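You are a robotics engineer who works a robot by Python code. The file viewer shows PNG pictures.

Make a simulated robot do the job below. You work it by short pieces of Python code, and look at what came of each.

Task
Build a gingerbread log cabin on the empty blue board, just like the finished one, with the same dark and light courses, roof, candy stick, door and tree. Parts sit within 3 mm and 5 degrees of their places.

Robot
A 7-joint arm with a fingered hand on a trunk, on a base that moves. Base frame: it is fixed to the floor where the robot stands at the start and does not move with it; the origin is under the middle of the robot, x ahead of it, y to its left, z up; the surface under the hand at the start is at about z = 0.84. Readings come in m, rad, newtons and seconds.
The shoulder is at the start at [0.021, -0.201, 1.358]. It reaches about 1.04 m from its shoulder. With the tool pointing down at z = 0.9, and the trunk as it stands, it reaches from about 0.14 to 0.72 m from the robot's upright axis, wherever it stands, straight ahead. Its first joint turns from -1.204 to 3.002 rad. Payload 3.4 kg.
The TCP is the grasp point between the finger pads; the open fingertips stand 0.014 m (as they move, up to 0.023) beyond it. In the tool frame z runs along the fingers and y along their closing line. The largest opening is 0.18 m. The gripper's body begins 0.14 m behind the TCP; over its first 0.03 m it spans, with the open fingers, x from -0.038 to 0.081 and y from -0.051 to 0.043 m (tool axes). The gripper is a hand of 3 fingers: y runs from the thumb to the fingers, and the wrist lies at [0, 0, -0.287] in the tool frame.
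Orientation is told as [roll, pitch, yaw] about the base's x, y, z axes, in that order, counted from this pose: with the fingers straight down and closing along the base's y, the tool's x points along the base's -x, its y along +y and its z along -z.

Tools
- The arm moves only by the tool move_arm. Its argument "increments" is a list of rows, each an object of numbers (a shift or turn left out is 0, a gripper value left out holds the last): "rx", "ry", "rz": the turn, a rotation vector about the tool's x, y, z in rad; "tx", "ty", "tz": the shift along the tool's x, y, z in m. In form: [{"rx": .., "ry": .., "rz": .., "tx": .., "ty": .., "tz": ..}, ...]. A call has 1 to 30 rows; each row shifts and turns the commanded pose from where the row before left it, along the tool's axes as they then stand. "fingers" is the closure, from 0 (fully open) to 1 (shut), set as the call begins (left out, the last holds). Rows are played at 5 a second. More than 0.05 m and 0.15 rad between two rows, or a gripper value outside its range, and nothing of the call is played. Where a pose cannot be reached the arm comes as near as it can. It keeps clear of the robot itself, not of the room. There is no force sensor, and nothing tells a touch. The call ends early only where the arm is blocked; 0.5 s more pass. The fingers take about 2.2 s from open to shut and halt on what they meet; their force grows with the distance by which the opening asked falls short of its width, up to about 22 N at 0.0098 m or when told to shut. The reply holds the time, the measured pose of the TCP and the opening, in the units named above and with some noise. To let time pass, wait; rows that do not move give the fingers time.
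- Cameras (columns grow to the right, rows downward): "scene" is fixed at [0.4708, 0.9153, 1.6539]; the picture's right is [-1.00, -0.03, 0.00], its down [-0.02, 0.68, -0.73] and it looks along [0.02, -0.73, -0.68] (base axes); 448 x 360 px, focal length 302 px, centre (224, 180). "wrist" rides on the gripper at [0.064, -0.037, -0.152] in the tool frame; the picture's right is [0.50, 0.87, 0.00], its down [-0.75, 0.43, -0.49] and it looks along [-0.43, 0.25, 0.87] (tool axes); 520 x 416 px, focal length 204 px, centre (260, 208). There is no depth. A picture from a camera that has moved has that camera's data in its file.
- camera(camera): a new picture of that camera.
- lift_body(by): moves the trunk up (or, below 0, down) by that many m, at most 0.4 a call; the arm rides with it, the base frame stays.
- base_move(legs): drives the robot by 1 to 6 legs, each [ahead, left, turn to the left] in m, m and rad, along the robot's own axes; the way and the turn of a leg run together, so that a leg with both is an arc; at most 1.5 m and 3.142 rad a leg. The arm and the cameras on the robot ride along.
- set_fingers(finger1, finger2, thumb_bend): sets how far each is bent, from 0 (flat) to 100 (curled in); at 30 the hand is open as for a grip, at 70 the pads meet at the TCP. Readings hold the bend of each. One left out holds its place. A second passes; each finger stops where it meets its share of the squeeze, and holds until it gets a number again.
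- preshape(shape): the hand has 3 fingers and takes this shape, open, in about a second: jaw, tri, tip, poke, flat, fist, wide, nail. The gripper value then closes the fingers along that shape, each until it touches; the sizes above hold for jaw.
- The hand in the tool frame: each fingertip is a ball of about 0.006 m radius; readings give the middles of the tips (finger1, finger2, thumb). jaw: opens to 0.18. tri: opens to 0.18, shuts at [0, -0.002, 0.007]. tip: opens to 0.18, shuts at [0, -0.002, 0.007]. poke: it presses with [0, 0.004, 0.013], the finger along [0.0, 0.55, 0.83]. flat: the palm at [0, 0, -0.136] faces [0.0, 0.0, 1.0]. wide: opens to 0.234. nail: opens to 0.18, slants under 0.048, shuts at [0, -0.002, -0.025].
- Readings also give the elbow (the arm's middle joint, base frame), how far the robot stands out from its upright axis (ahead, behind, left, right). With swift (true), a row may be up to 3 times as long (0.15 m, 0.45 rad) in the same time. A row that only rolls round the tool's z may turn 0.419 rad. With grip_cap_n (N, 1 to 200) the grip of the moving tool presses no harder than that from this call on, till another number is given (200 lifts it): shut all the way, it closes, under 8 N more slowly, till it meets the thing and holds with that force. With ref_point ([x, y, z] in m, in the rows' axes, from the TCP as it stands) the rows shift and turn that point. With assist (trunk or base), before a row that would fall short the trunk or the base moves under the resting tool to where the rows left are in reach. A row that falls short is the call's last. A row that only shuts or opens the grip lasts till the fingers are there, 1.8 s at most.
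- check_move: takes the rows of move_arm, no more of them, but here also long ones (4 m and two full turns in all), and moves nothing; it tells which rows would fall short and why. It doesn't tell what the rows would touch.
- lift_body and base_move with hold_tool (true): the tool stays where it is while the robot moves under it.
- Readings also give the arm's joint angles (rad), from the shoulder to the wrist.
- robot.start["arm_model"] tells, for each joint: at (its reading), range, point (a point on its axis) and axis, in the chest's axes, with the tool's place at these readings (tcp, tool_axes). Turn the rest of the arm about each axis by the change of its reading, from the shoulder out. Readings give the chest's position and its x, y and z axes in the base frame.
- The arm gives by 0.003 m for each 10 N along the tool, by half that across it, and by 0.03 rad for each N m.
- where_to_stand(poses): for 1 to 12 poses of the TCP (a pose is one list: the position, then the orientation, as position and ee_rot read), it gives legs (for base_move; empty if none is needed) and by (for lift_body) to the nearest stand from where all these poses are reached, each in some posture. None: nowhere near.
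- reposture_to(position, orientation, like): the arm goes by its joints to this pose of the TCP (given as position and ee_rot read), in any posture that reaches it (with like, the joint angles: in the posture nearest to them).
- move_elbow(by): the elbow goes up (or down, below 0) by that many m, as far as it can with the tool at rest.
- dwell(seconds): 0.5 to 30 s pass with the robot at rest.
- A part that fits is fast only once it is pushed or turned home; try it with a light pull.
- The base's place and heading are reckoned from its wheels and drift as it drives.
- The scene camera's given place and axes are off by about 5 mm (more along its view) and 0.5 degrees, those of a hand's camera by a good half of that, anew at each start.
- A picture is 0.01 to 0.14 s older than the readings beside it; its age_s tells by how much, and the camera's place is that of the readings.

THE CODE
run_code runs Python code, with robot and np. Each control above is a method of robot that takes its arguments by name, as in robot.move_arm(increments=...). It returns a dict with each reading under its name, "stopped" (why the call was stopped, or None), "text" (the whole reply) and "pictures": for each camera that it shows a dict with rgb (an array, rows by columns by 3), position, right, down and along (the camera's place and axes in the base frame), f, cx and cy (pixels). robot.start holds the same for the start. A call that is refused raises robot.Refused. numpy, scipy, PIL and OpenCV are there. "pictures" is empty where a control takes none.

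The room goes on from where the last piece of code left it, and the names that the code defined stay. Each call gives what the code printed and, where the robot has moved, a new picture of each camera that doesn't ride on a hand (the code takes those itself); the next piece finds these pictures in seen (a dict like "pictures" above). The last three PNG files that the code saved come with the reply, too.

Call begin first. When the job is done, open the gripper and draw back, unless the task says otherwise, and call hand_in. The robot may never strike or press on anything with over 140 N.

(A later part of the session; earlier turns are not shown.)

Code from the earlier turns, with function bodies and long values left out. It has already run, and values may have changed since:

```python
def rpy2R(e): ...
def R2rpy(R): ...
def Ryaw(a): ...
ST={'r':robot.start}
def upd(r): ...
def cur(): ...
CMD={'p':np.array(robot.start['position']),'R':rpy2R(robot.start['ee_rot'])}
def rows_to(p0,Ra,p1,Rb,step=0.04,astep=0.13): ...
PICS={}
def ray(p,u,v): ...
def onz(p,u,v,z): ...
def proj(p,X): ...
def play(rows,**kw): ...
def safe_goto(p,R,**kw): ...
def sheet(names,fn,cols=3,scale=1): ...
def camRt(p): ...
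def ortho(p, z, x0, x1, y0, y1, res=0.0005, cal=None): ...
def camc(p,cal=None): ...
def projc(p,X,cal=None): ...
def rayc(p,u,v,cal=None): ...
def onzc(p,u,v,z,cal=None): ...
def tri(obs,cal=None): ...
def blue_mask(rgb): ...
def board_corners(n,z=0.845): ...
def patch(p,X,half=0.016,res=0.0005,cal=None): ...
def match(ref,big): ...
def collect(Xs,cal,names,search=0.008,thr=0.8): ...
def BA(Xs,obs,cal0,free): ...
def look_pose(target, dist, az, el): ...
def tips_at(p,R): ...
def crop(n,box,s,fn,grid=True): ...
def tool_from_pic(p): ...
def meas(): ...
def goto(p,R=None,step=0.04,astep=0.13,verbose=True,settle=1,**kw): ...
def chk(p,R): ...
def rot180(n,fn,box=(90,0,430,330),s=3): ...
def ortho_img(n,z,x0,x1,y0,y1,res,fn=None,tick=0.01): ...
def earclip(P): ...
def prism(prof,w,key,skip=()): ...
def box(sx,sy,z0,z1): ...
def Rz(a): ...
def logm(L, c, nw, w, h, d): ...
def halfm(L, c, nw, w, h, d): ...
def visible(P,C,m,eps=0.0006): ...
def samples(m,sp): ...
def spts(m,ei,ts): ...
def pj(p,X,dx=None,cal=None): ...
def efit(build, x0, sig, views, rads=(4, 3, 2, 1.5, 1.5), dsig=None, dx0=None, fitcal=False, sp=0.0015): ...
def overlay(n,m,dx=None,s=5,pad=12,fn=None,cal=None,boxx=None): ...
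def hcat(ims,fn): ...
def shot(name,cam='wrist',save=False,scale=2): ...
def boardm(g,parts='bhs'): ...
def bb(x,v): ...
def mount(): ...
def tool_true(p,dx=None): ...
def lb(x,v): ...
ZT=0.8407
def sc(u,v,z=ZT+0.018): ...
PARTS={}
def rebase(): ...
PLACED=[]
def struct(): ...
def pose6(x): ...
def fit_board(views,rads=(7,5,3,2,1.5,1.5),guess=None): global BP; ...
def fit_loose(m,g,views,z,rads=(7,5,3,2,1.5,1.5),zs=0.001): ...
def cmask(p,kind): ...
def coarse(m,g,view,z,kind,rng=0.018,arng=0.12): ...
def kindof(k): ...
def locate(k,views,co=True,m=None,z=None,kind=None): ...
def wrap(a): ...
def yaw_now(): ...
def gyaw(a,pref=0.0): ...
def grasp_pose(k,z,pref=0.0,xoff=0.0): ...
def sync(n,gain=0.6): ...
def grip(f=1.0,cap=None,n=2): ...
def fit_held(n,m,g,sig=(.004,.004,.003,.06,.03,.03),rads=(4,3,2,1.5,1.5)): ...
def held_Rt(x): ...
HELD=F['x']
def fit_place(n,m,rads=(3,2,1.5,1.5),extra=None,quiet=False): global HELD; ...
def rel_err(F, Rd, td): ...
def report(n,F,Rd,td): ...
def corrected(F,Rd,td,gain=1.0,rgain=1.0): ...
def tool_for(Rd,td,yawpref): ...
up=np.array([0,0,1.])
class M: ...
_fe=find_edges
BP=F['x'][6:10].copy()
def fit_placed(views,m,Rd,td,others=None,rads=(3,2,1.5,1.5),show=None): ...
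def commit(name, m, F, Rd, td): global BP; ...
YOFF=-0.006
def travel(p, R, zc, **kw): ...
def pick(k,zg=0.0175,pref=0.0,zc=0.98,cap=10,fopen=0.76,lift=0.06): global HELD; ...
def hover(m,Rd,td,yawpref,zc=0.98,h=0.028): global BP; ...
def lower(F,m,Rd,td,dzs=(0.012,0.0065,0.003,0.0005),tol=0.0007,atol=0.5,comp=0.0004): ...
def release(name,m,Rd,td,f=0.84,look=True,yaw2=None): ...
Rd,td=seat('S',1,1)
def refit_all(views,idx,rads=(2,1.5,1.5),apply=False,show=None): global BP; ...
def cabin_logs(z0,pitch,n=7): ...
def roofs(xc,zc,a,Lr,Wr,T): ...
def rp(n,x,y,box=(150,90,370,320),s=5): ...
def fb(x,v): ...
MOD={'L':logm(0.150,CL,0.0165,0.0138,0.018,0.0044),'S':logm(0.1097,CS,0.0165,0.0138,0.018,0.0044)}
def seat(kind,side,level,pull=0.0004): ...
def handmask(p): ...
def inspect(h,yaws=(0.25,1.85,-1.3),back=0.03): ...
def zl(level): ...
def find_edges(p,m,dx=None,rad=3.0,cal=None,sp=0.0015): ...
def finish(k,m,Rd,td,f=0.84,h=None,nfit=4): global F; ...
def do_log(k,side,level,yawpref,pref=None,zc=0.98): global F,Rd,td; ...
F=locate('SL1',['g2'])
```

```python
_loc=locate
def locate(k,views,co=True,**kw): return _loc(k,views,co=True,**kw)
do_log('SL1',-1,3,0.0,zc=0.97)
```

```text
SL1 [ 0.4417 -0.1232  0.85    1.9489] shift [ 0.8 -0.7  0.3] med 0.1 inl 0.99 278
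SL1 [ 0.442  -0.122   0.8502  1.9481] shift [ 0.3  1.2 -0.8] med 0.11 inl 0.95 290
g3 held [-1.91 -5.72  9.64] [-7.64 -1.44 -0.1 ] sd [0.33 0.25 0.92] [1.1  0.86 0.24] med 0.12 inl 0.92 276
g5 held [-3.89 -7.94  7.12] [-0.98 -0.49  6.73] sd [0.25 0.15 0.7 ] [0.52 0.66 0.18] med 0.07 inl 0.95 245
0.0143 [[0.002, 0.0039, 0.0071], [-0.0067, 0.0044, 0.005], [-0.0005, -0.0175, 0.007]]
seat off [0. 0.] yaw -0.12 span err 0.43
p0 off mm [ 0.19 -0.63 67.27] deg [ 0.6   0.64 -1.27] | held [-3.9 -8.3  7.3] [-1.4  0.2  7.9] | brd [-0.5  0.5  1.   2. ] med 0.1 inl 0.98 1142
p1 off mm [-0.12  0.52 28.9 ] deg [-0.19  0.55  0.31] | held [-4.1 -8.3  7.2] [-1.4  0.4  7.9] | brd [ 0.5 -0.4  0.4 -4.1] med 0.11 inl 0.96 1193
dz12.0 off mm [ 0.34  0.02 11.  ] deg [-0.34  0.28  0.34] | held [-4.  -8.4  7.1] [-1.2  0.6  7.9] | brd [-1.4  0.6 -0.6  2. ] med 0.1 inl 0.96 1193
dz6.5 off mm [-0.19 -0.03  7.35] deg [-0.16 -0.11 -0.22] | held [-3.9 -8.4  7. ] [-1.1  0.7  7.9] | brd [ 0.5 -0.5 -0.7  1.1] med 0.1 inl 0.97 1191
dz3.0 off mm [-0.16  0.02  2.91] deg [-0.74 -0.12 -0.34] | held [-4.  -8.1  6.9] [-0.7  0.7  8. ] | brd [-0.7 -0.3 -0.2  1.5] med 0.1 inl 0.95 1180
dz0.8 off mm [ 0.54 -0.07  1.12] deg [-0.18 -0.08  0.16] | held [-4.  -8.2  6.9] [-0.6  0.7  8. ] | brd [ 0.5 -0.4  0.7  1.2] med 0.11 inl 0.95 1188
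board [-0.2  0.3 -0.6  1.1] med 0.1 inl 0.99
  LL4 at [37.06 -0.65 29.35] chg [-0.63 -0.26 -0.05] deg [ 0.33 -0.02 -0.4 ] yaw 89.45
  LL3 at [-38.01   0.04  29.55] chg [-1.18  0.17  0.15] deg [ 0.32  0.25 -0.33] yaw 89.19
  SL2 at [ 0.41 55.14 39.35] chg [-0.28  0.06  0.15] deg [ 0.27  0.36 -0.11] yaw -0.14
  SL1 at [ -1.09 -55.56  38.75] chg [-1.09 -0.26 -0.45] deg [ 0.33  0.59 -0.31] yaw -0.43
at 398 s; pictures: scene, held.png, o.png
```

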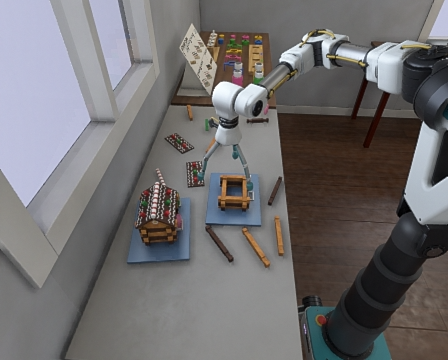

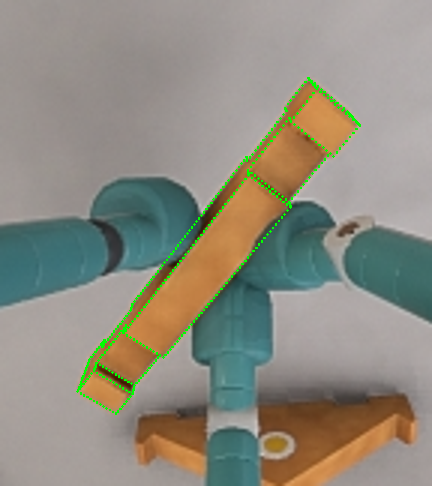

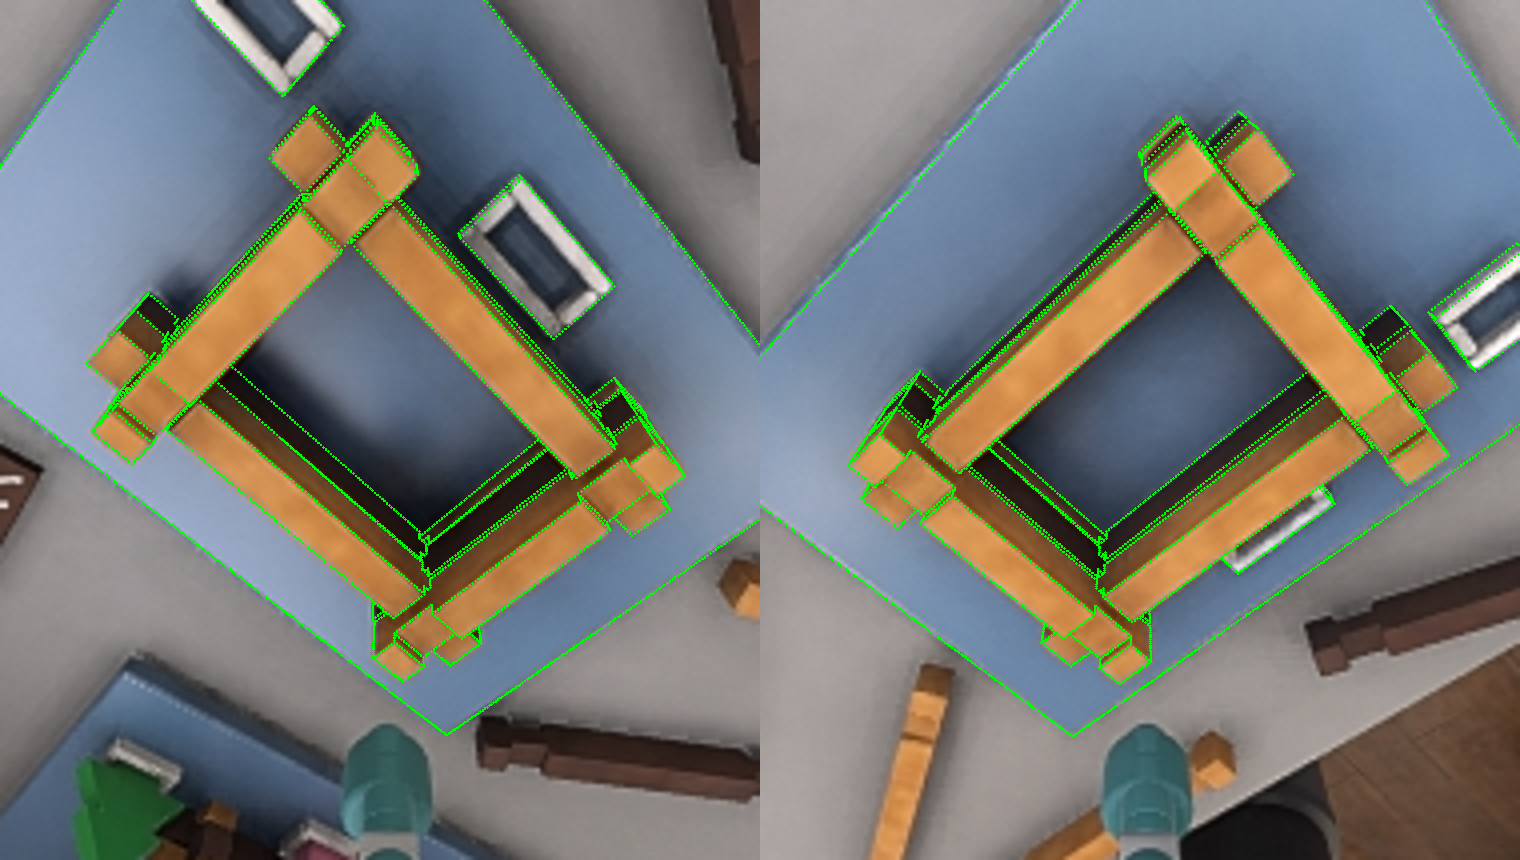

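```python
FCL=0.95
def pick(k,zg=0.0175,pref=0.0,zc=0.98,cap=10,fopen=0.76,lift=0.06):
    global HELD
    m=MOD[k[0]]
    p,R=grasp_pose(k,0.925,pref); pref=R2rpy(R)[2]
    travel(p,R,zc,fingers=0.6)
    t=chk(np.r_[p[:2],ZT+zg],R)
    if not t.startswith('every row'): raise RuntimeError(t)
    goto(p,R,settle=3,verbose=False); shot('g'); sync('g',0.9); F=locate(k,['g'])
    assert F['inl']>0.8
    p,R=grasp_pose(k,0.88,pref); goto(p,R,settle=3,fingers=fopen,verbose=False,step=0.02)
    shot('g2'); sync('g2',0.7); F=locate(k,['g2']); assert F['inl']>0.8
    p,R=grasp_pose(k,ZT+zg,pref); goto(p,R,step=0.01,settle=2,verbose=False)
    shot('g3'); F=fit_held('g3',m,[0,YOFF,zg-0.009,0,0,0],sig=(.004,.004,.003,.01,.01,.03))
    d=F['x'][:3]-[0,YOFF,zg-0.009]
    if F['inl']>0.85 and abs(d[:2]).max()>0.001: goto(CMD['p']+CMD['R']@np.r_[d[:2],0],settle=3,verbose=False)
    r=grip(FCL,cap); r=upd(robot.dwell(seconds=0.5))
    goto(CMD['p']+0.02*up,step=0.007,settle=0,verbose=False); r=goto(CMD['p']+(lift-0.02)*up,step=0.02,settle=3,verbose=False)
    shot('g5'); F=fit_held('g5',m,[0,-0.006,zg-0.01,0,0,0],rads=(6,4,3,2,1.5,1.5)); HELD=F['x'].copy(); print(r['width'],r['fingertips'])
    overlay('g5',F['m'],pad=25,s=3,fn='held.png')
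    assert F['inl']>0.75 and r['width']>0.008
YOFF=-0.005
pick('LD2',zg=0.0185,pref=np.pi/2,zc=1.0,lift=0.04)
```

```text
LD2 [0.5124 0.3492 0.8498 2.1737] shift [ 0.8 -2.4 -0.6] med 0.06 inl 0.99 291
LD2 [0.5113 0.3483 0.8506 2.1728] shift [-1.1 -0.9 -0.9] med 0.06 inl 1.0 298
g3 held [ 0.5  -6.3   8.93] [-0.09 -0.25  0.13] sd [0.14 0.1  0.47] [0.33 0.42 0.1 ] med 0.05 inl 0.96 299
g5 held [ 0.23 -5.35  8.17] [-3.18 -0.53 -0.47] sd [0.15 0.12 0.57] [0.48 0.58 0.12] med 0.08 inl 0.97 261
0.0171 [[0.0055, 0.0061, 0.0052], [-0.0051, 0.006, 0.005], [-0.0004, -0.0148, 0.0064]]
at 410 s; pictures: scene, held.png
```

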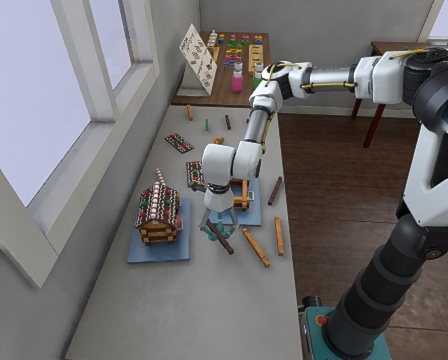

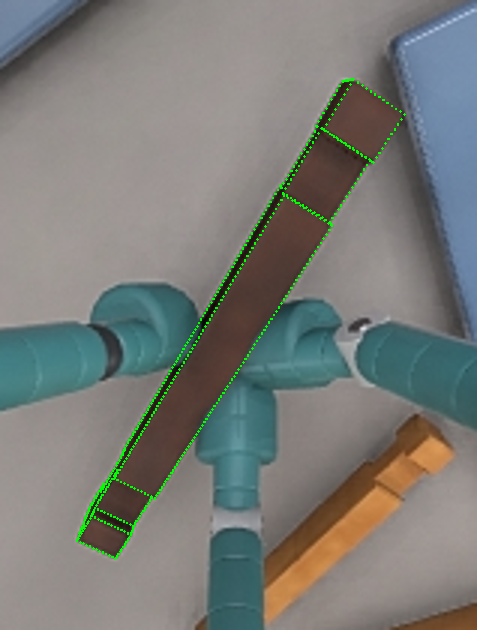

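```python
def put_log(k,side,level,yawpref,zc=0.98):
    global Rd,td,F
    m=MOD[k[0]]
    Rd,td=seat(k[0],side,level)
    F=hover(m,Rd,td,yawpref,zc=zc)
    F=lower(F,m,Rd,td,dzs=(0.012,0.0065,0.003,0.0008),comp=0.0003)
    if F['ok']: finish(k,m,Rd,td)
put_log('LD2',1,4,np.pi/2,zc=1.0)
```

```text
seat off [0. 0.] yaw -0.47 span err 0.3
p0 off mm [-0.5   1.76 88.15] deg [-0.88  0.1   0.28] | held [ 0.3 -5.3  8. ] [-3.6  0.1 -0.4] | brd [ 2.  -1.8  0.2 -1.9] med 0.12 inl 0.98 1113
p1 off mm [-0.03  0.42 28.6 ] deg [-0.17  0.1  -0.28] | held [ 0.3 -5.3  7.9] [-3.6  0.4 -0.4] | brd [-1.6  0.5  0.7  1.8] med 0.11 inl 0.99 1235
dz12.0 off mm [ 0.47 -0.48 11.46] deg [-0.3   0.5  -0.72] | held [ 0.3 -5.5  7.9] [-4.   0.5  0. ] | brd [ 0.2  1.  -1.   0.1] med 0.11 inl 0.98 1358
dz6.5 off mm [-1.13 -0.37  5.84] deg [0.57 0.17 0.5 ] | held [ 0.4 -5.   7.7] [-4.   0.2 -0.7] | brd [ 0.8  0.7 -0.9  0.8] med 0.1 inl 0.98 1417
dz6.5 off mm [-0.67 -0.06  6.54] deg [0.28 0.28 0.37] | held [ 0.4 -5.   7.8] [-4.1  0.  -0.6] | brd [ 0.1  2.5 -0.2 -0. ] med 0.11 inl 0.98 1307
dz3.0 off mm [0.16 0.29 2.72] deg [ 0.03  0.11 -0.3 ] | held [ 0.4 -4.9  8. ] [-4.1  0.1 -0.4] | brd [ 0.   1.4 -1.1  2. ] med 0.11 inl 0.98 1334
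dz0.8 off mm [-0.22 -0.12  0.9 ] deg [ 0.12  0.06 -0.38] | held [ 0.4 -5.   8.1] [-4.2  0.1 -0.3] | brd [ 0.1  1.2 -1.   1.6] med 0.11 inl 0.98 1350
board [-0.6  0.7 -0.6  1.6] med 0.09 inl 0.99
  LL3 at [-37.99   0.04  29.52] chg [ 0.01 -0.    0.12] deg [ 0.29  0.17 -0.04] yaw 89.15
  SL2 at [ 0.62 55.33 39.35] chg [0.2  0.19 0.15] deg [0.13 0.19 0.08] yaw -0.05
  SL1 at [ -0.82 -55.22  38.85] chg [ 0.27  0.34 -0.35] deg [0.73 0.29 0.34] yaw -0.08
  LD2 at [37.39 -0.04 49.2 ] chg [ 0.19 -0.04  0.2 ] deg [ 0.18  0.39 -0.32] yaw 89.21
at 430 s; pictures: scene, o.png
```

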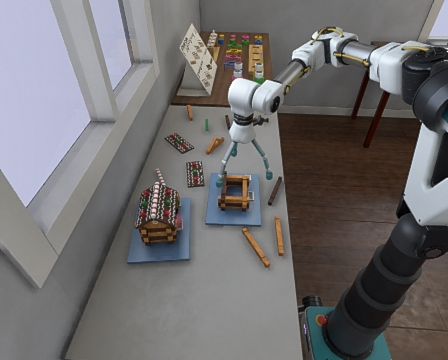

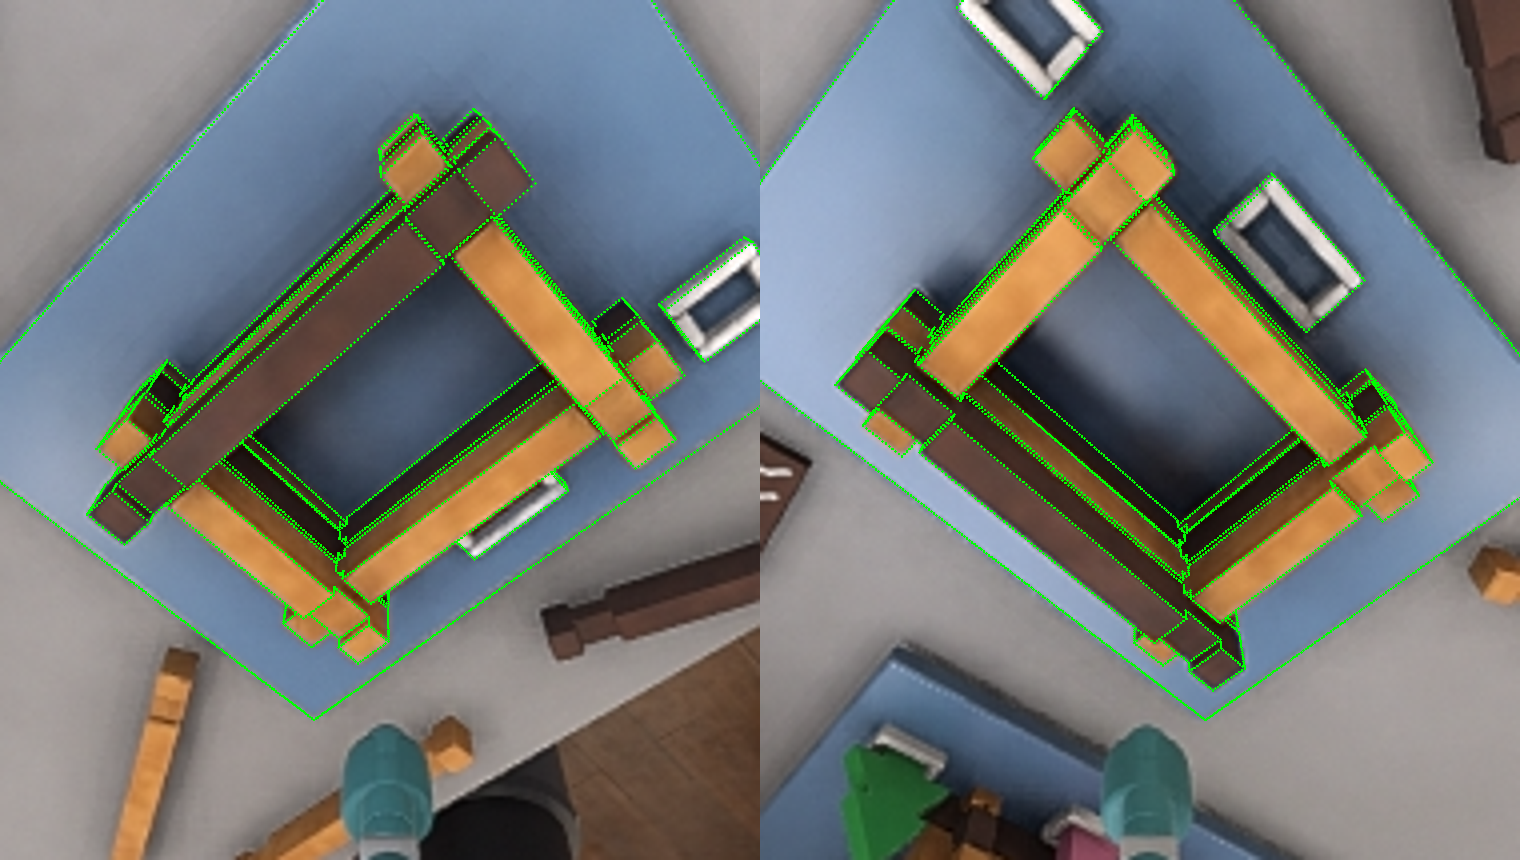

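```python
PARTS['LD1']=np.array([0.3085,0.105,1.206])
do_log('LD1',-1,4,np.pi/2,zc=0.99)
```

```text
Traceback (most recent call last):
  File "code49", line 3, in <module>
    do_log('LD1',-1,4,np.pi/2,zc=0.99)
    ~~~~~~^^^^^^^^^^^^^^^^^^^^^^^^^^^^
  File "code43", line 27, in do_log
    pick(k,zg=0.0185,pref=yawpref if pref is None else pref,zc=zc)
    ~~~~^^^^^^^^^^^^^^^^^^^^^^^^^^^^^^^^^^^^^^^^^^^^^^^^^^^^^^^^^^
  File "code47", line 7, in pick
    travel(p,R,zc,fingers=0.6)
    ~~~~~~^^^^^^^^^^^^^^^^^^^^
  File "code32", line 16, in travel
    if not t.startswith('every row'): raise RuntimeError(t)
                                      ^^^^^^^^^^^^^^^^^^^^^
RuntimeError: would fall short: row 3, 4 (row 3: joint 4 at its end (1 is at the shoulder); short by 0.006 m and 0.035 rad; another posture of the arm reaches the last pose; with assist the robot looks for a place from which the rows are in reach)
fingertips at the last pose, as now bent (base frame): [[0.229, 0.047, 0.983], [0.289, 0.202, 0.982], [0.393, 0.072, 0.982]]
at 431 s; pictures: scene
```

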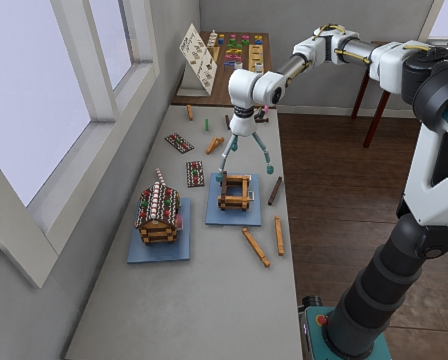

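```python
goto([0.45,0.2,1.06],Ryaw(0),fingers=0.3)
r=upd(robot.base_move(legs=[[0.0,-0.36,0.0]])); print(r['text'])
rebase()
for k in['LD1','SD3','SD4','LL1','LL2']:
    for z in(0.859,1.0): print(k,z,chk([PARTS[k][0],PARTS[k][1],z],Ryaw(0))[:200].split('\n')[0])
shot('e1',save=True)
```

```text
at [0.4512 0.2003 1.0573] err mm [ 1.2  0.3 -2.7] rot err [ 0.11  0.06 -0.34] w 0.123
clock: 436.1
position: [0.4539, -0.1489, 1.0602]
ee_rot: [-0.001, -0.001, -0.002]
width: 0.1273
shape: jaw
bend: [42.0, 42.0, 42.0]
fingertips: [[0.0588, 0.034, 0.0079], [-0.0603, 0.0347, 0.0081], [-0.0003, -0.0686, 0.0083]]
joint angles: [1.347, 1.108, -1.36, 2.304, 1.497, -1.646, -0.382]
elbow: [0.2256, -0.437, 1.3238]
trunk travel left (down, up): [-0.469, 0.073]
robot x, y, heading: [0.0073, 0.0969, 0.01]
stands out: [0.526, 0.261, 0.249, 0.606]
chest position: [0.0095, 0.0924, 1.3638]
chest axes: [[1.0, 0.0055, -0.0051], [-0.0055, 1.0, 0.0027], [0.0051, -0.0026, 1.0]]
LD1 0.859 every row is in reach
LD1 1.0 every row is in reach
SD3 0.859 every row is in reach
SD3 1.0 every row is in reach
SD4 0.859 every row is in reach
SD4 1.0 every row is in reach
LL1 0.859 every row is in reach
LL1 1.0 every row is in reach
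LL2 0.859 every row is in reach
LL2 1.0 every row is in reach
at 437 s; pictures: scene, e1.png
```

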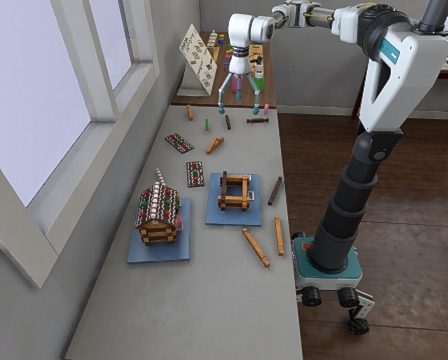

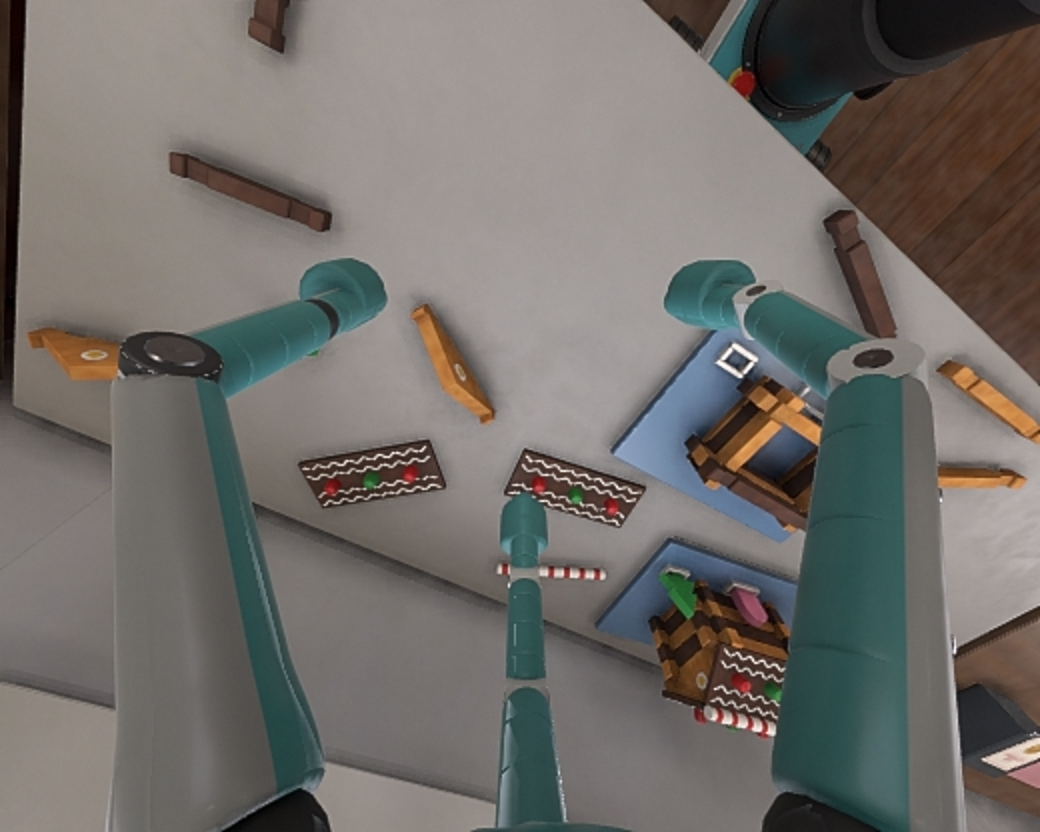

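```python
def relocalize(h=0.12):
    global BP
    old=BP.copy()
    goto(np.r_[BP[0]-0.02,BP[1]-0.02,1.1],Ryaw(0.25),fingers=0.0,settle=4,verbose=False); shot('l0'); sync('l0',0.9)
    S=struct(); best=None
    for dx_,dy_ in[(0,0),(.006,0),(-.006,0),(0,.006),(0,-.006)]:
        F=efit(lambda x,v:S.tf(Rz(x[3]),x[:3]),BP+[dx_,dy_,0,0],[.01,.01,.002,.05],['l0'],rads=(6,4,3,2,1.5),dsig=(0.0006,0.001))
        if best is None or F['med']<best['med']: best=F
    print('board',best['x'],((best['x']-old)*1000).round(1),best['med'],best['inl']); BP=best['x'].copy()
    overlay('l0',S.tf(Rz(BP[3]),BP[:3]),best['dx'][0],s=4,fn='o.png')
    return old
old=relocalize()
dyaw=BP[3]-old[3]
for k in PARTS: PARTS[k]=np.r_[(Rz(dyaw)@np.r_[PARTS[k][:2]-old[:2],0])[:2]+BP[:2],PARTS[k][2]+dyaw]
locate('SD4',['e1']); locate('LD1',['l0']);
```

```text
board [ 0.4662  0.1487  0.8538 -0.0071] [ 2.1  5.5 -1.5  0.9] 0.0869376616786257 0.9963636363636363
SD4 [ 0.4994 -0.3658  0.8492  1.7201] shift [ 4.  -8.  -5.4] med 0.05 inl 0.96 255
LD1 [0.3096 0.1074 0.8495 1.2065] shift [-1.  -3.  -0.4] med 0.08 inl 0.98 288
at 440 s; pictures: scene, o.png
```

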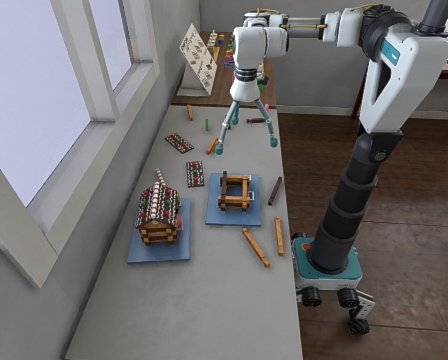

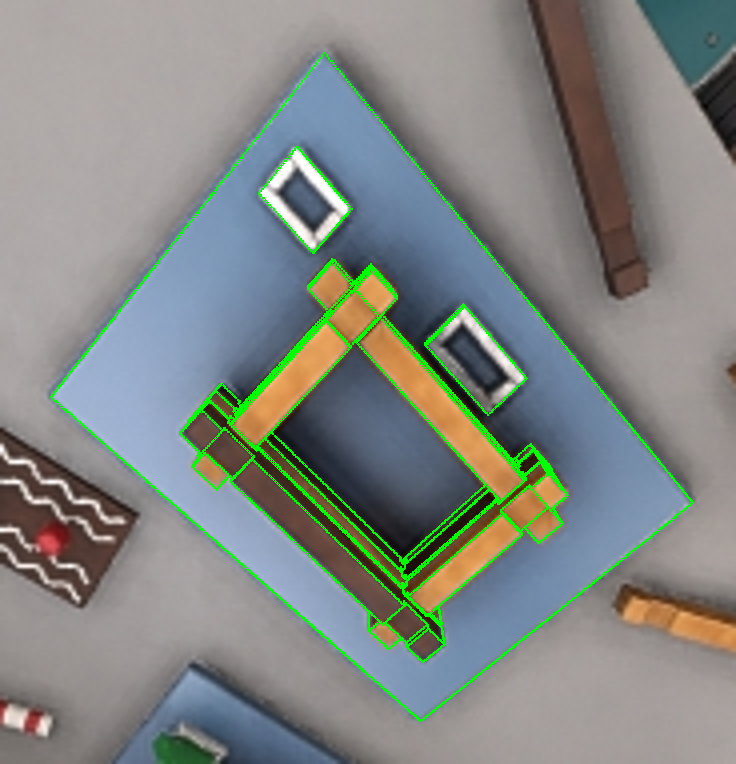

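```python
do_log('LD1',-1,4,np.pi/2,zc=0.99)
```

```text
LD1 [0.3104 0.1073 0.8499 1.2059] shift [ 0.8 -0.1 -0.6] med 0.07 inl 1.0 287
LD1 [0.3101 0.1068 0.8498 1.2046] shift [-0.4 -0.5 -1.3] med 0.07 inl 0.98 298
g3 held [-0.5  -4.66 10.06] [-0.18 -0.34  0.11] sd [0.14 0.11 0.49] [0.34 0.44 0.11] med 0.08 inl 0.97 299
g5 held [-0.87 -5.92  9.  ] [-1.54 -0.82  0.67] sd [0.18 0.14 0.65] [0.51 0.68 0.14] med 0.07 inl 0.97 252
0.0156 [[0.0054, 0.0053, 0.0051], [-0.0061, 0.0049, 0.0051], [-0.0005, -0.0162, 0.0066]]
seat off [0. 0.] yaw -0.45 span err -0.06
p0 off mm [-0.23  0.77 78.13] deg [-0.1  -0.24  0.06] | held [-0.7 -6.   8.8] [-1.6 -0.9  0.8] | brd [ 0.5 -0.9  0.  -0.1] med 0.09 inl 0.98 1303
p1 off mm [ 0.74  0.24 28.82] deg [-0.28 -0.27  0.06] | held [-0.8 -6.   8.8] [-1.5 -0.7  0.7] | brd [0.1 1.4 0.1 0.3] med 0.1 inl 0.96 1220
dz12.0 off mm [-1.19 -0.48 10.56] deg [-0.16  0.18  0.06] | held [-0.9 -6.   8.9] [-1.4 -0.9  0.7] | brd [ 0.9 -0.9  0.7  0.5] med 0.11 inl 0.97 1244
dz6.5 off mm [-0.36  0.43  6.6 ] deg [ 0.09  0.35 -0.  ] | held [-0.7 -5.9  8.9] [-1.6 -1.1  0.8] | brd [-0.2 -0.1  0.3 -1.4] med 0.12 inl 0.96 1252
dz3.0 off mm [ 0.21 -0.3   2.23] deg [ 0.19 -0.28 -0.26] | held [-0.7 -6.   9.1] [-1.4 -1.1  1. ] | brd [-0.6 -1.   0.8 -0.5] med 0.12 inl 0.97 1226
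dz0.8 off mm [ 0.15 -0.4   1.05] deg [ 0.19 -0.42 -0.21] | held [-0.7 -6.   9.1] [-1.3 -1.1  1. ] | brd [ 0.6 -0.7  1.1 -1. ] med 0.12 inl 0.97 1224
board [-0.1 -0.3  0.5 -2.2] med 0.1 inl 0.99
  SL2 at [ 0.44 55.37 39.36] chg [-0.17  0.04  0.16] deg [ 0.04  0.15 -0.05] yaw -0.1
  SL1 at [ -0.57 -55.27  39.45] chg [ 0.25 -0.05  0.25] deg [ 0.65  0.11 -0.03] yaw -0.12
  LD2 at [37.68  0.02 49.2 ] chg [0.29 0.06 0.2 ] deg [0.13 0.4  0.21] yaw 89.41
  LD1 at [-36.7   -0.6   49.25] chg [ 0.5  -0.6   0.25] deg [ 0.13  0.51 -0.08] yaw 89.47
at 468 s; pictures: scene, held.png, o.png
```

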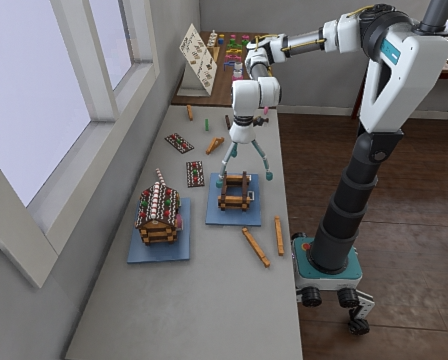

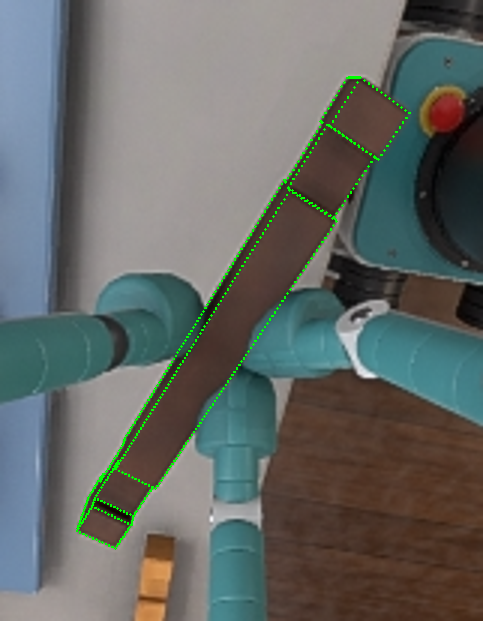

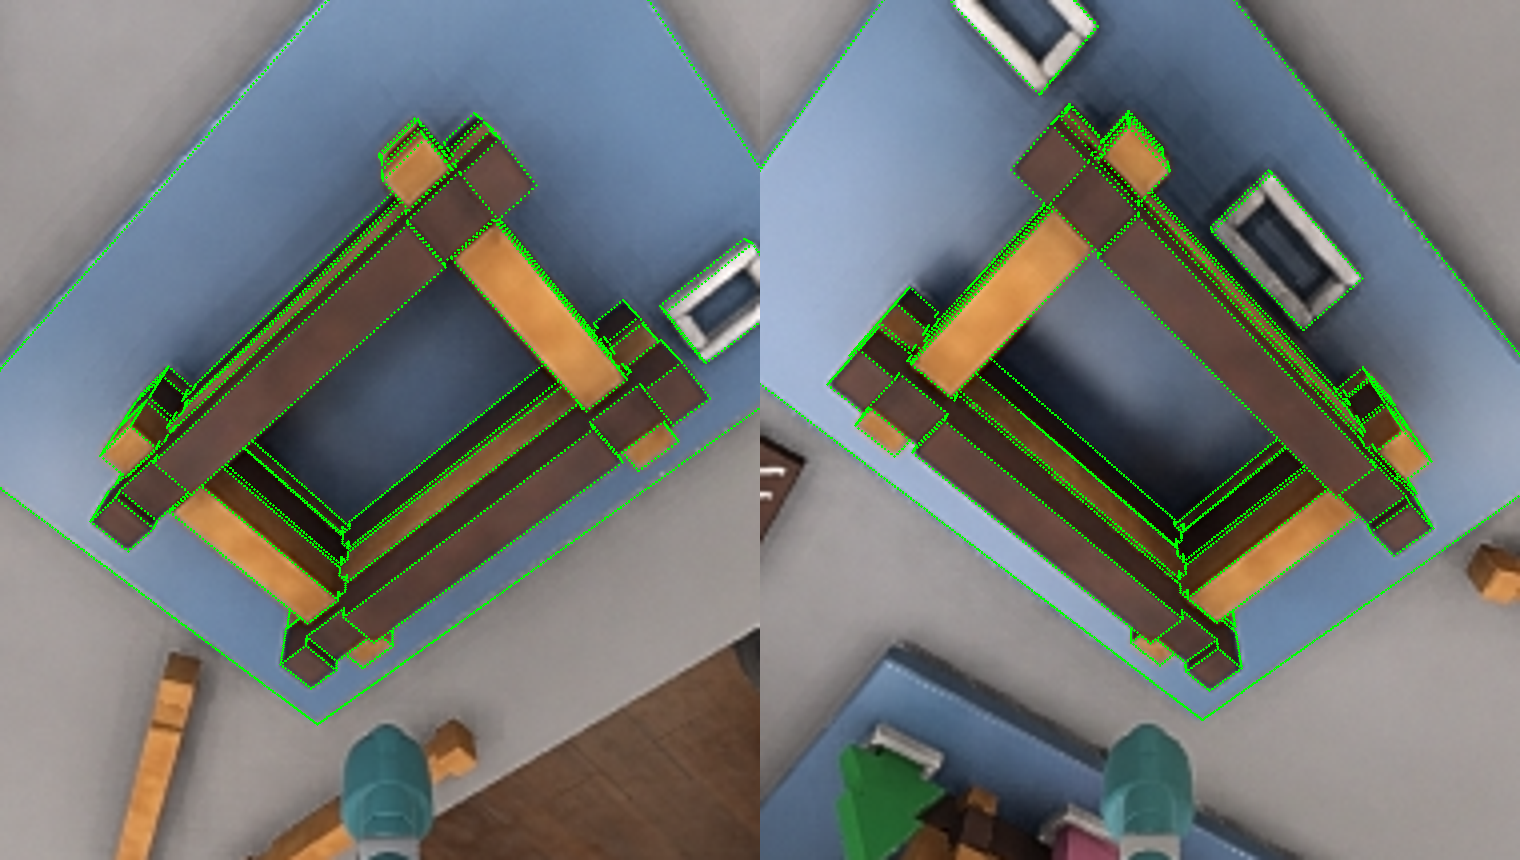

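```python
PARTS['SD3']=PARTS['SD3']+[0.002,-0.006,0]
do_log('SD3',1,5,0.0,zc=1.0)
```

```text
SD3 [ 0.3521 -0.3858  0.8497 -3.0268] shift [ 0.4 -0.  32.4] med 0.05 inl 1.0 280
SD3 [ 0.3531 -0.3856  0.8501 -3.0243] shift [1.  0.3 2.4] med 0.06 inl 0.98 290
g3 held [ 1.2  -4.65  9.84] [ 0.18 -0.23  0.26] sd [0.22 0.13 0.59] [0.35 0.47 0.14] med 0.06 inl 0.99 290
g5 held [-0.18 -3.77  8.07] [-3.06 -0.62  0.41] sd [0.26 0.18 0.8 ] [0.54 0.8  0.2 ] med 0.09 inl 0.99 232
0.0168 [[0.0056, 0.0085, 0.0052], [-0.0059, 0.0081, 0.0053], [-0.0003, -0.0148, 0.007]]
seat off [0.63 0.  ] yaw 0.29 span err 0.04
p0 off mm [-0.49 -0.16 79.39] deg [ 0.76 -0.61  0.9 ] | held [-0.2 -3.9  7.9] [-3.6 -1.3 -0.4] | brd [-0.8 -1.9 -0.6 -0.2] med 0.09 inl 0.99 1717
p1 off mm [ 0.87  1.4  28.56] deg [-0.39 -0.46 -0.2 ] | held [-0.2 -3.9  7.9] [-3.4 -1.5 -0.3] | brd [-1.3  0.9  1.1 -0.7] med 0.1 inl 0.97 1649
dz12.0 off mm [-0.1  -0.49 11.22] deg [-0.64  0.08 -0.22] | held [-0.3 -4.   7.8] [-3.1 -1.6 -0.2] | brd [ 0.8 -0.7  0.2  0.6] med 0.1 inl 0.95 1635
dz6.5 off mm [0.09 0.83 6.69] deg [ 0.03 -0.43  0.29] | held [-0.2 -4.   7.8] [-3.2 -1.7 -0.2] | brd [ 1.  -1.   0.1  1.7] med 0.1 inl 0.94 1625
dz6.5 off mm [-0.37  0.58  6.79] deg [ 0.19  0.1  -0.24] | held [-0.3 -3.9  7.8] [-3.3 -1.7 -0.2] | brd [ 2.2  0.4 -0.2  1. ] med 0.1 inl 0.94 1611
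dz3.0 off mm [-0.3  -0.67  3.32] deg [ 0.27  0.04 -0.13] | held [-0.2 -3.9  8. ] [-3.3 -1.8 -0.3] | brd [1.9 0.1 0.5 0.1] med 0.1 inl 0.95 1602
dz0.8 off mm [ 0.56 -0.22  0.26] deg [-0.18 -0.28 -0.08] | held [-0.3 -4.   7.8] [-3.4 -2.1  0.2] | brd [ 1.6 -0.8 -0.5 -1. ] med 0.1 inl 0.96 1608
board [ 1.8  0.5 -0.5  1.1] med 0.09 inl 0.98
  SL1 at [ -0.98 -55.32  39.41] chg [-0.41 -0.04  0.21] deg [ 0.57 -0.43  0.04] yaw -0.08
  LD2 at [37.7  -0.39 48.97] chg [ 0.02 -0.41 -0.03] deg [0.25 0.53 0.03] yaw 89.45
  LD1 at [-36.78  -0.59  48.99] chg [-0.08  0.   -0.01] deg [ 0.22  0.82 -0.05] yaw 89.42
  SD3 at [ 1.37 55.17 58.87] chg [ 0.74 -0.13  0.07] deg [ 0.06 -0.36  0.05] yaw 0.34
at 503 s; pictures: scene, held.png, o.png
```

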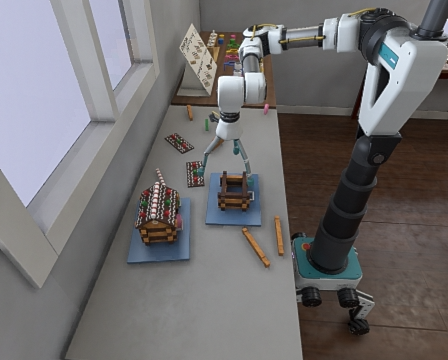

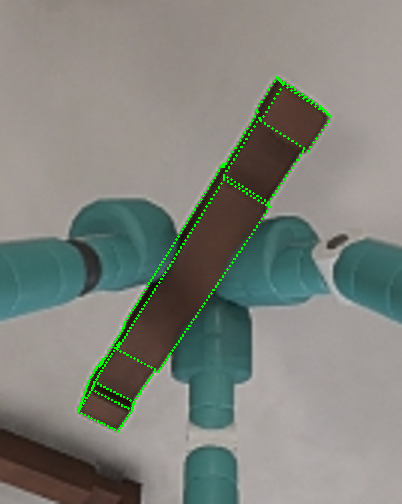

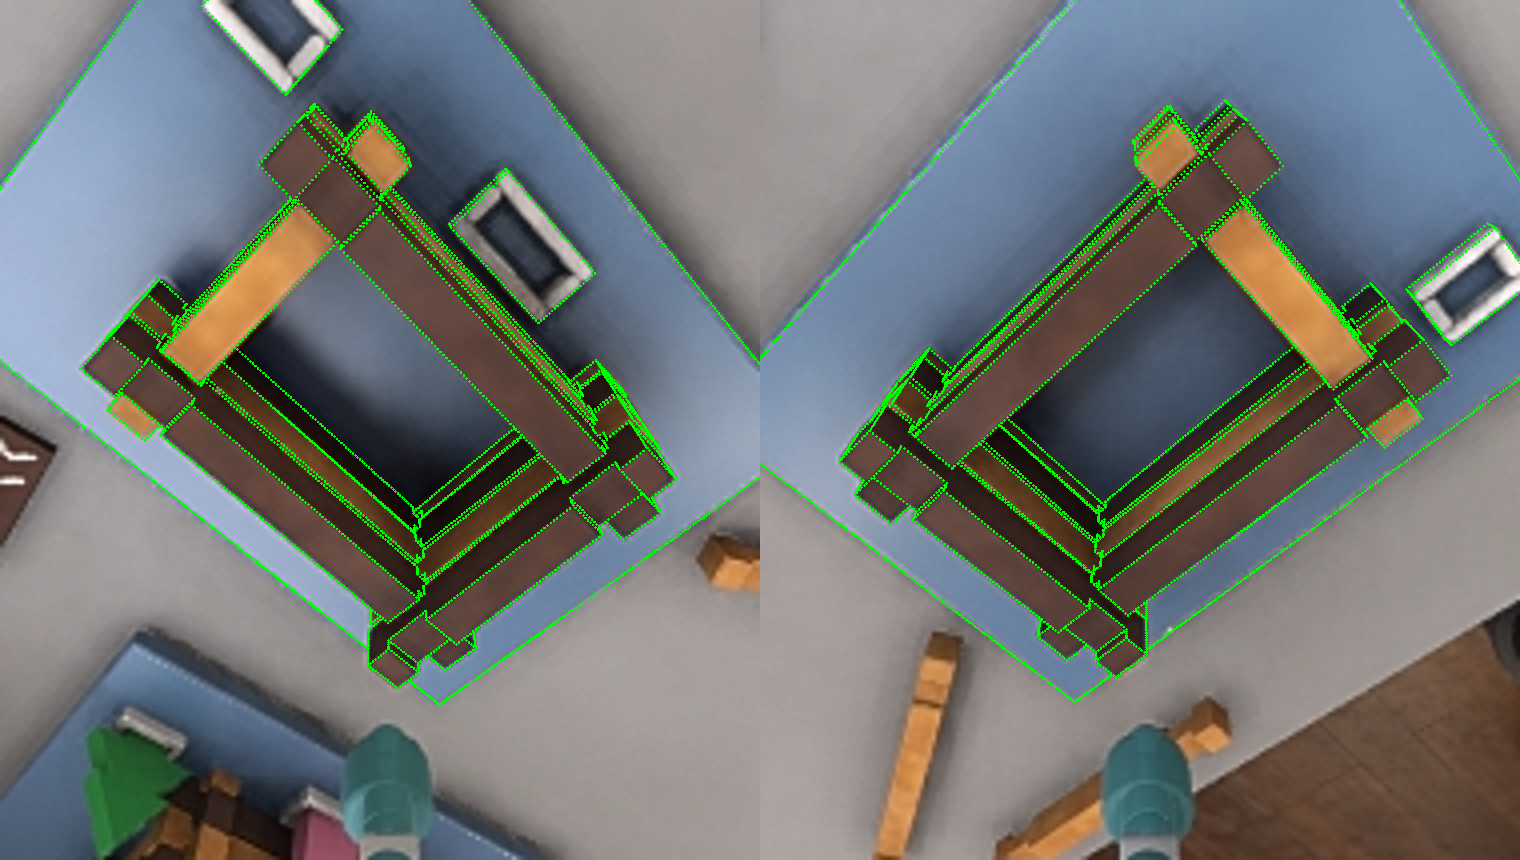

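```python
do_log('SD4',-1,5,0.0,pref=-1.4,zc=1.0)
```

```text
Traceback (most recent call last):
  File "code54", line 1, in <module>
    do_log('SD4',-1,5,0.0,pref=-1.4,zc=1.0)
    ~~~~~~^^^^^^^^^^^^^^^^^^^^^^^^^^^^^^^^^
  File "code43", line 27, in do_log
    pick(k,zg=0.0185,pref=yawpref if pref is None else pref,zc=zc)
    ~~~~^^^^^^^^^^^^^^^^^^^^^^^^^^^^^^^^^^^^^^^^^^^^^^^^^^^^^^^^^^
  File "code47", line 7, in pick
    travel(p,R,zc,fingers=0.6)
    ~~~~~~^^^^^^^^^^^^^^^^^^^^
  File "code32", line 16, in travel
    if not t.startswith('every row'): raise RuntimeError(t)
                                      ^^^^^^^^^^^^^^^^^^^^^
RuntimeError: would fall short: row 4, 5, 6, 7, 8, 9, 10, 11 (row 4: joint 7 at its end (1 is at the shoulder); short by 0.021 m and 0.122 rad; another posture of the arm reaches the last pose; with assist the robot looks for a place from which the rows are in reach)
fingertips at the last pose, as now bent (base frame): [[0.54, -0.275, 0.994], [0.565, -0.441, 0.996], [0.41, -0.379, 0.995]]
at 504 s; pictures: scene
```

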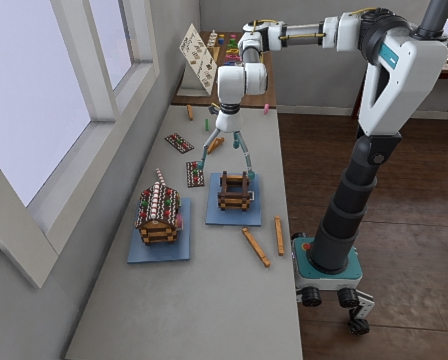

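```python
def travel(p,R,zc,**kw):
    if CMD['p'][2]<zc-0.002: goto(np.r_[CMD['p'][:2],zc],verbose=False,settle=0)
    q=np.r_[p[:2],max(zc,p[2])]
    a0,a1=yaw_now(),R2rpy(R)[2]
    if abs(a1-a0)>2.6:
        Rm=Ryaw((a0+a1)/2); t=chk((CMD['p']+q)/2,Rm)
        if not t.startswith('every row'): raise RuntimeError(t)
        goto((CMD['p']+q)/2,Rm,verbose=False,settle=0,**kw)
    t=chk(q,R)
    if not t.startswith('every row'): raise RuntimeError(t)
    return goto(q,R,verbose=False,**kw)
do_log('SD4',-1,5,0.0,pref=-1.4,zc=1.0)
```

```text
SD4 [ 0.4994 -0.3658  0.85    1.7198] shift [ 0.   0.  -0.4] med 0.05 inl 1.0 280
SD4 [ 0.4996 -0.3651  0.8498  1.718 ] shift [ 0.2  0.7 -1.8] med 0.05 inl 0.99 289
g3 held [ 0.08 -5.02 10.36] [-0.23 -0.24 -0.27] sd [0.22 0.13 0.59] [0.35 0.46 0.14] med 0.06 inl 1.0 291
g5 held [ 0.03 -5.37  9.28] [-0.46 -1.28 -0.87] sd [0.24 0.16 0.75] [0.59 0.72 0.18] med 0.08 inl 1.0 228
0.0156 [[0.006, 0.0051, 0.0048], [-0.0053, 0.0054, 0.0047], [0.0, -0.0145, 0.0072]]
seat off [ 0.   -0.09] yaw 0.09 span err 0.1
p0 off mm [ 2.23  2.66 77.55] deg [-0.03  0.06  0.35] | held [ 0.1 -5.3  9.4] [-0.5 -1.3 -1.4] | brd [-1.1 -0.6  0.4  0.5] med 0.09 inl 0.99 1396
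p1 off mm [ 0.19 -0.58 26.95] deg [-0.16  0.09  0.4 ] | held [ 0.2 -5.3  9.2] [-0.3 -1.4 -1.5] | brd [ 0.   1.3  1.8 -2.4] med 0.1 inl 0.98 1391
dz12.0 off mm [ 0.43  0.06 11.43] deg [-0.33  0.28 -0.08] | held [ 0.3 -5.4  9. ] [-0.2 -1.3 -1.5] | brd [ 0.5 -1.7 -1.4  1.3] med 0.1 inl 0.98 1410
dz6.5 off mm [ 0.09 -0.77  6.48] deg [-0.33 -0.19 -0.03] | held [ 0.2 -5.4  9. ] [ 0.  -1.3 -1.5] | brd [ 0.8 -1.6 -1.1  2.3] med 0.1 inl 0.98 1430
dz6.5 off mm [ 0.   -0.26  6.13] deg [ 0.17 -0.06 -0.04] | held [ 0.2 -5.4  8.9] [ 0.  -1.2 -1.5] | brd [-0.5 -0.6 -1.7  3. ] med 0.1 inl 0.97 1435
at [0.466  0.0968 0.925 ] err mm [ 1.4 -2.9 -2.9] rot err [-0.29 -0.04 -0.22] w 0.0157
dz3.0 off mm [-0.1  -0.96  2.93] deg [-0.08 -0.1  -0.14] | held [ 0.2 -5.3  9. ] [-0.2 -1.2 -1.4] | brd [-0.  -3.  -0.9  2.4] med 0.1 inl 0.98 1435
dz0.8 off mm [-0.12  0.29  0.78] deg [-0.13 -0.06 -0.14] | held [ 0.2 -5.4  9. ] [-0.  -1.3 -1.5] | brd [-0.  -0.9  0.5  2.1] med 0.12 inl 0.98 1445
board [ 0.7 -0.9 -1.6  1.4] med 0.09 inl 0.99
  LD2 at [37.72  0.04 48.9 ] chg [ 0.02  0.43 -0.1 ] deg [0.37 0.54 0.04] yaw 89.48
  LD1 at [-36.71   0.11  49.03] chg [0.07 0.7  0.03] deg [0.3  0.73 0.05] yaw 89.47
  SD3 at [ 1.46 55.89 58.74] chg [ 0.09  0.72 -0.06] deg [-0.08 -0.06  0.01] yaw 0.35
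  SD4 at [  0.21 -55.25  58.35] chg [ 0.21  0.14 -0.45] deg [ 0.16  0.67 -0.06] yaw 0.03
at 541 s; pictures: scene, held.png, o.png
```

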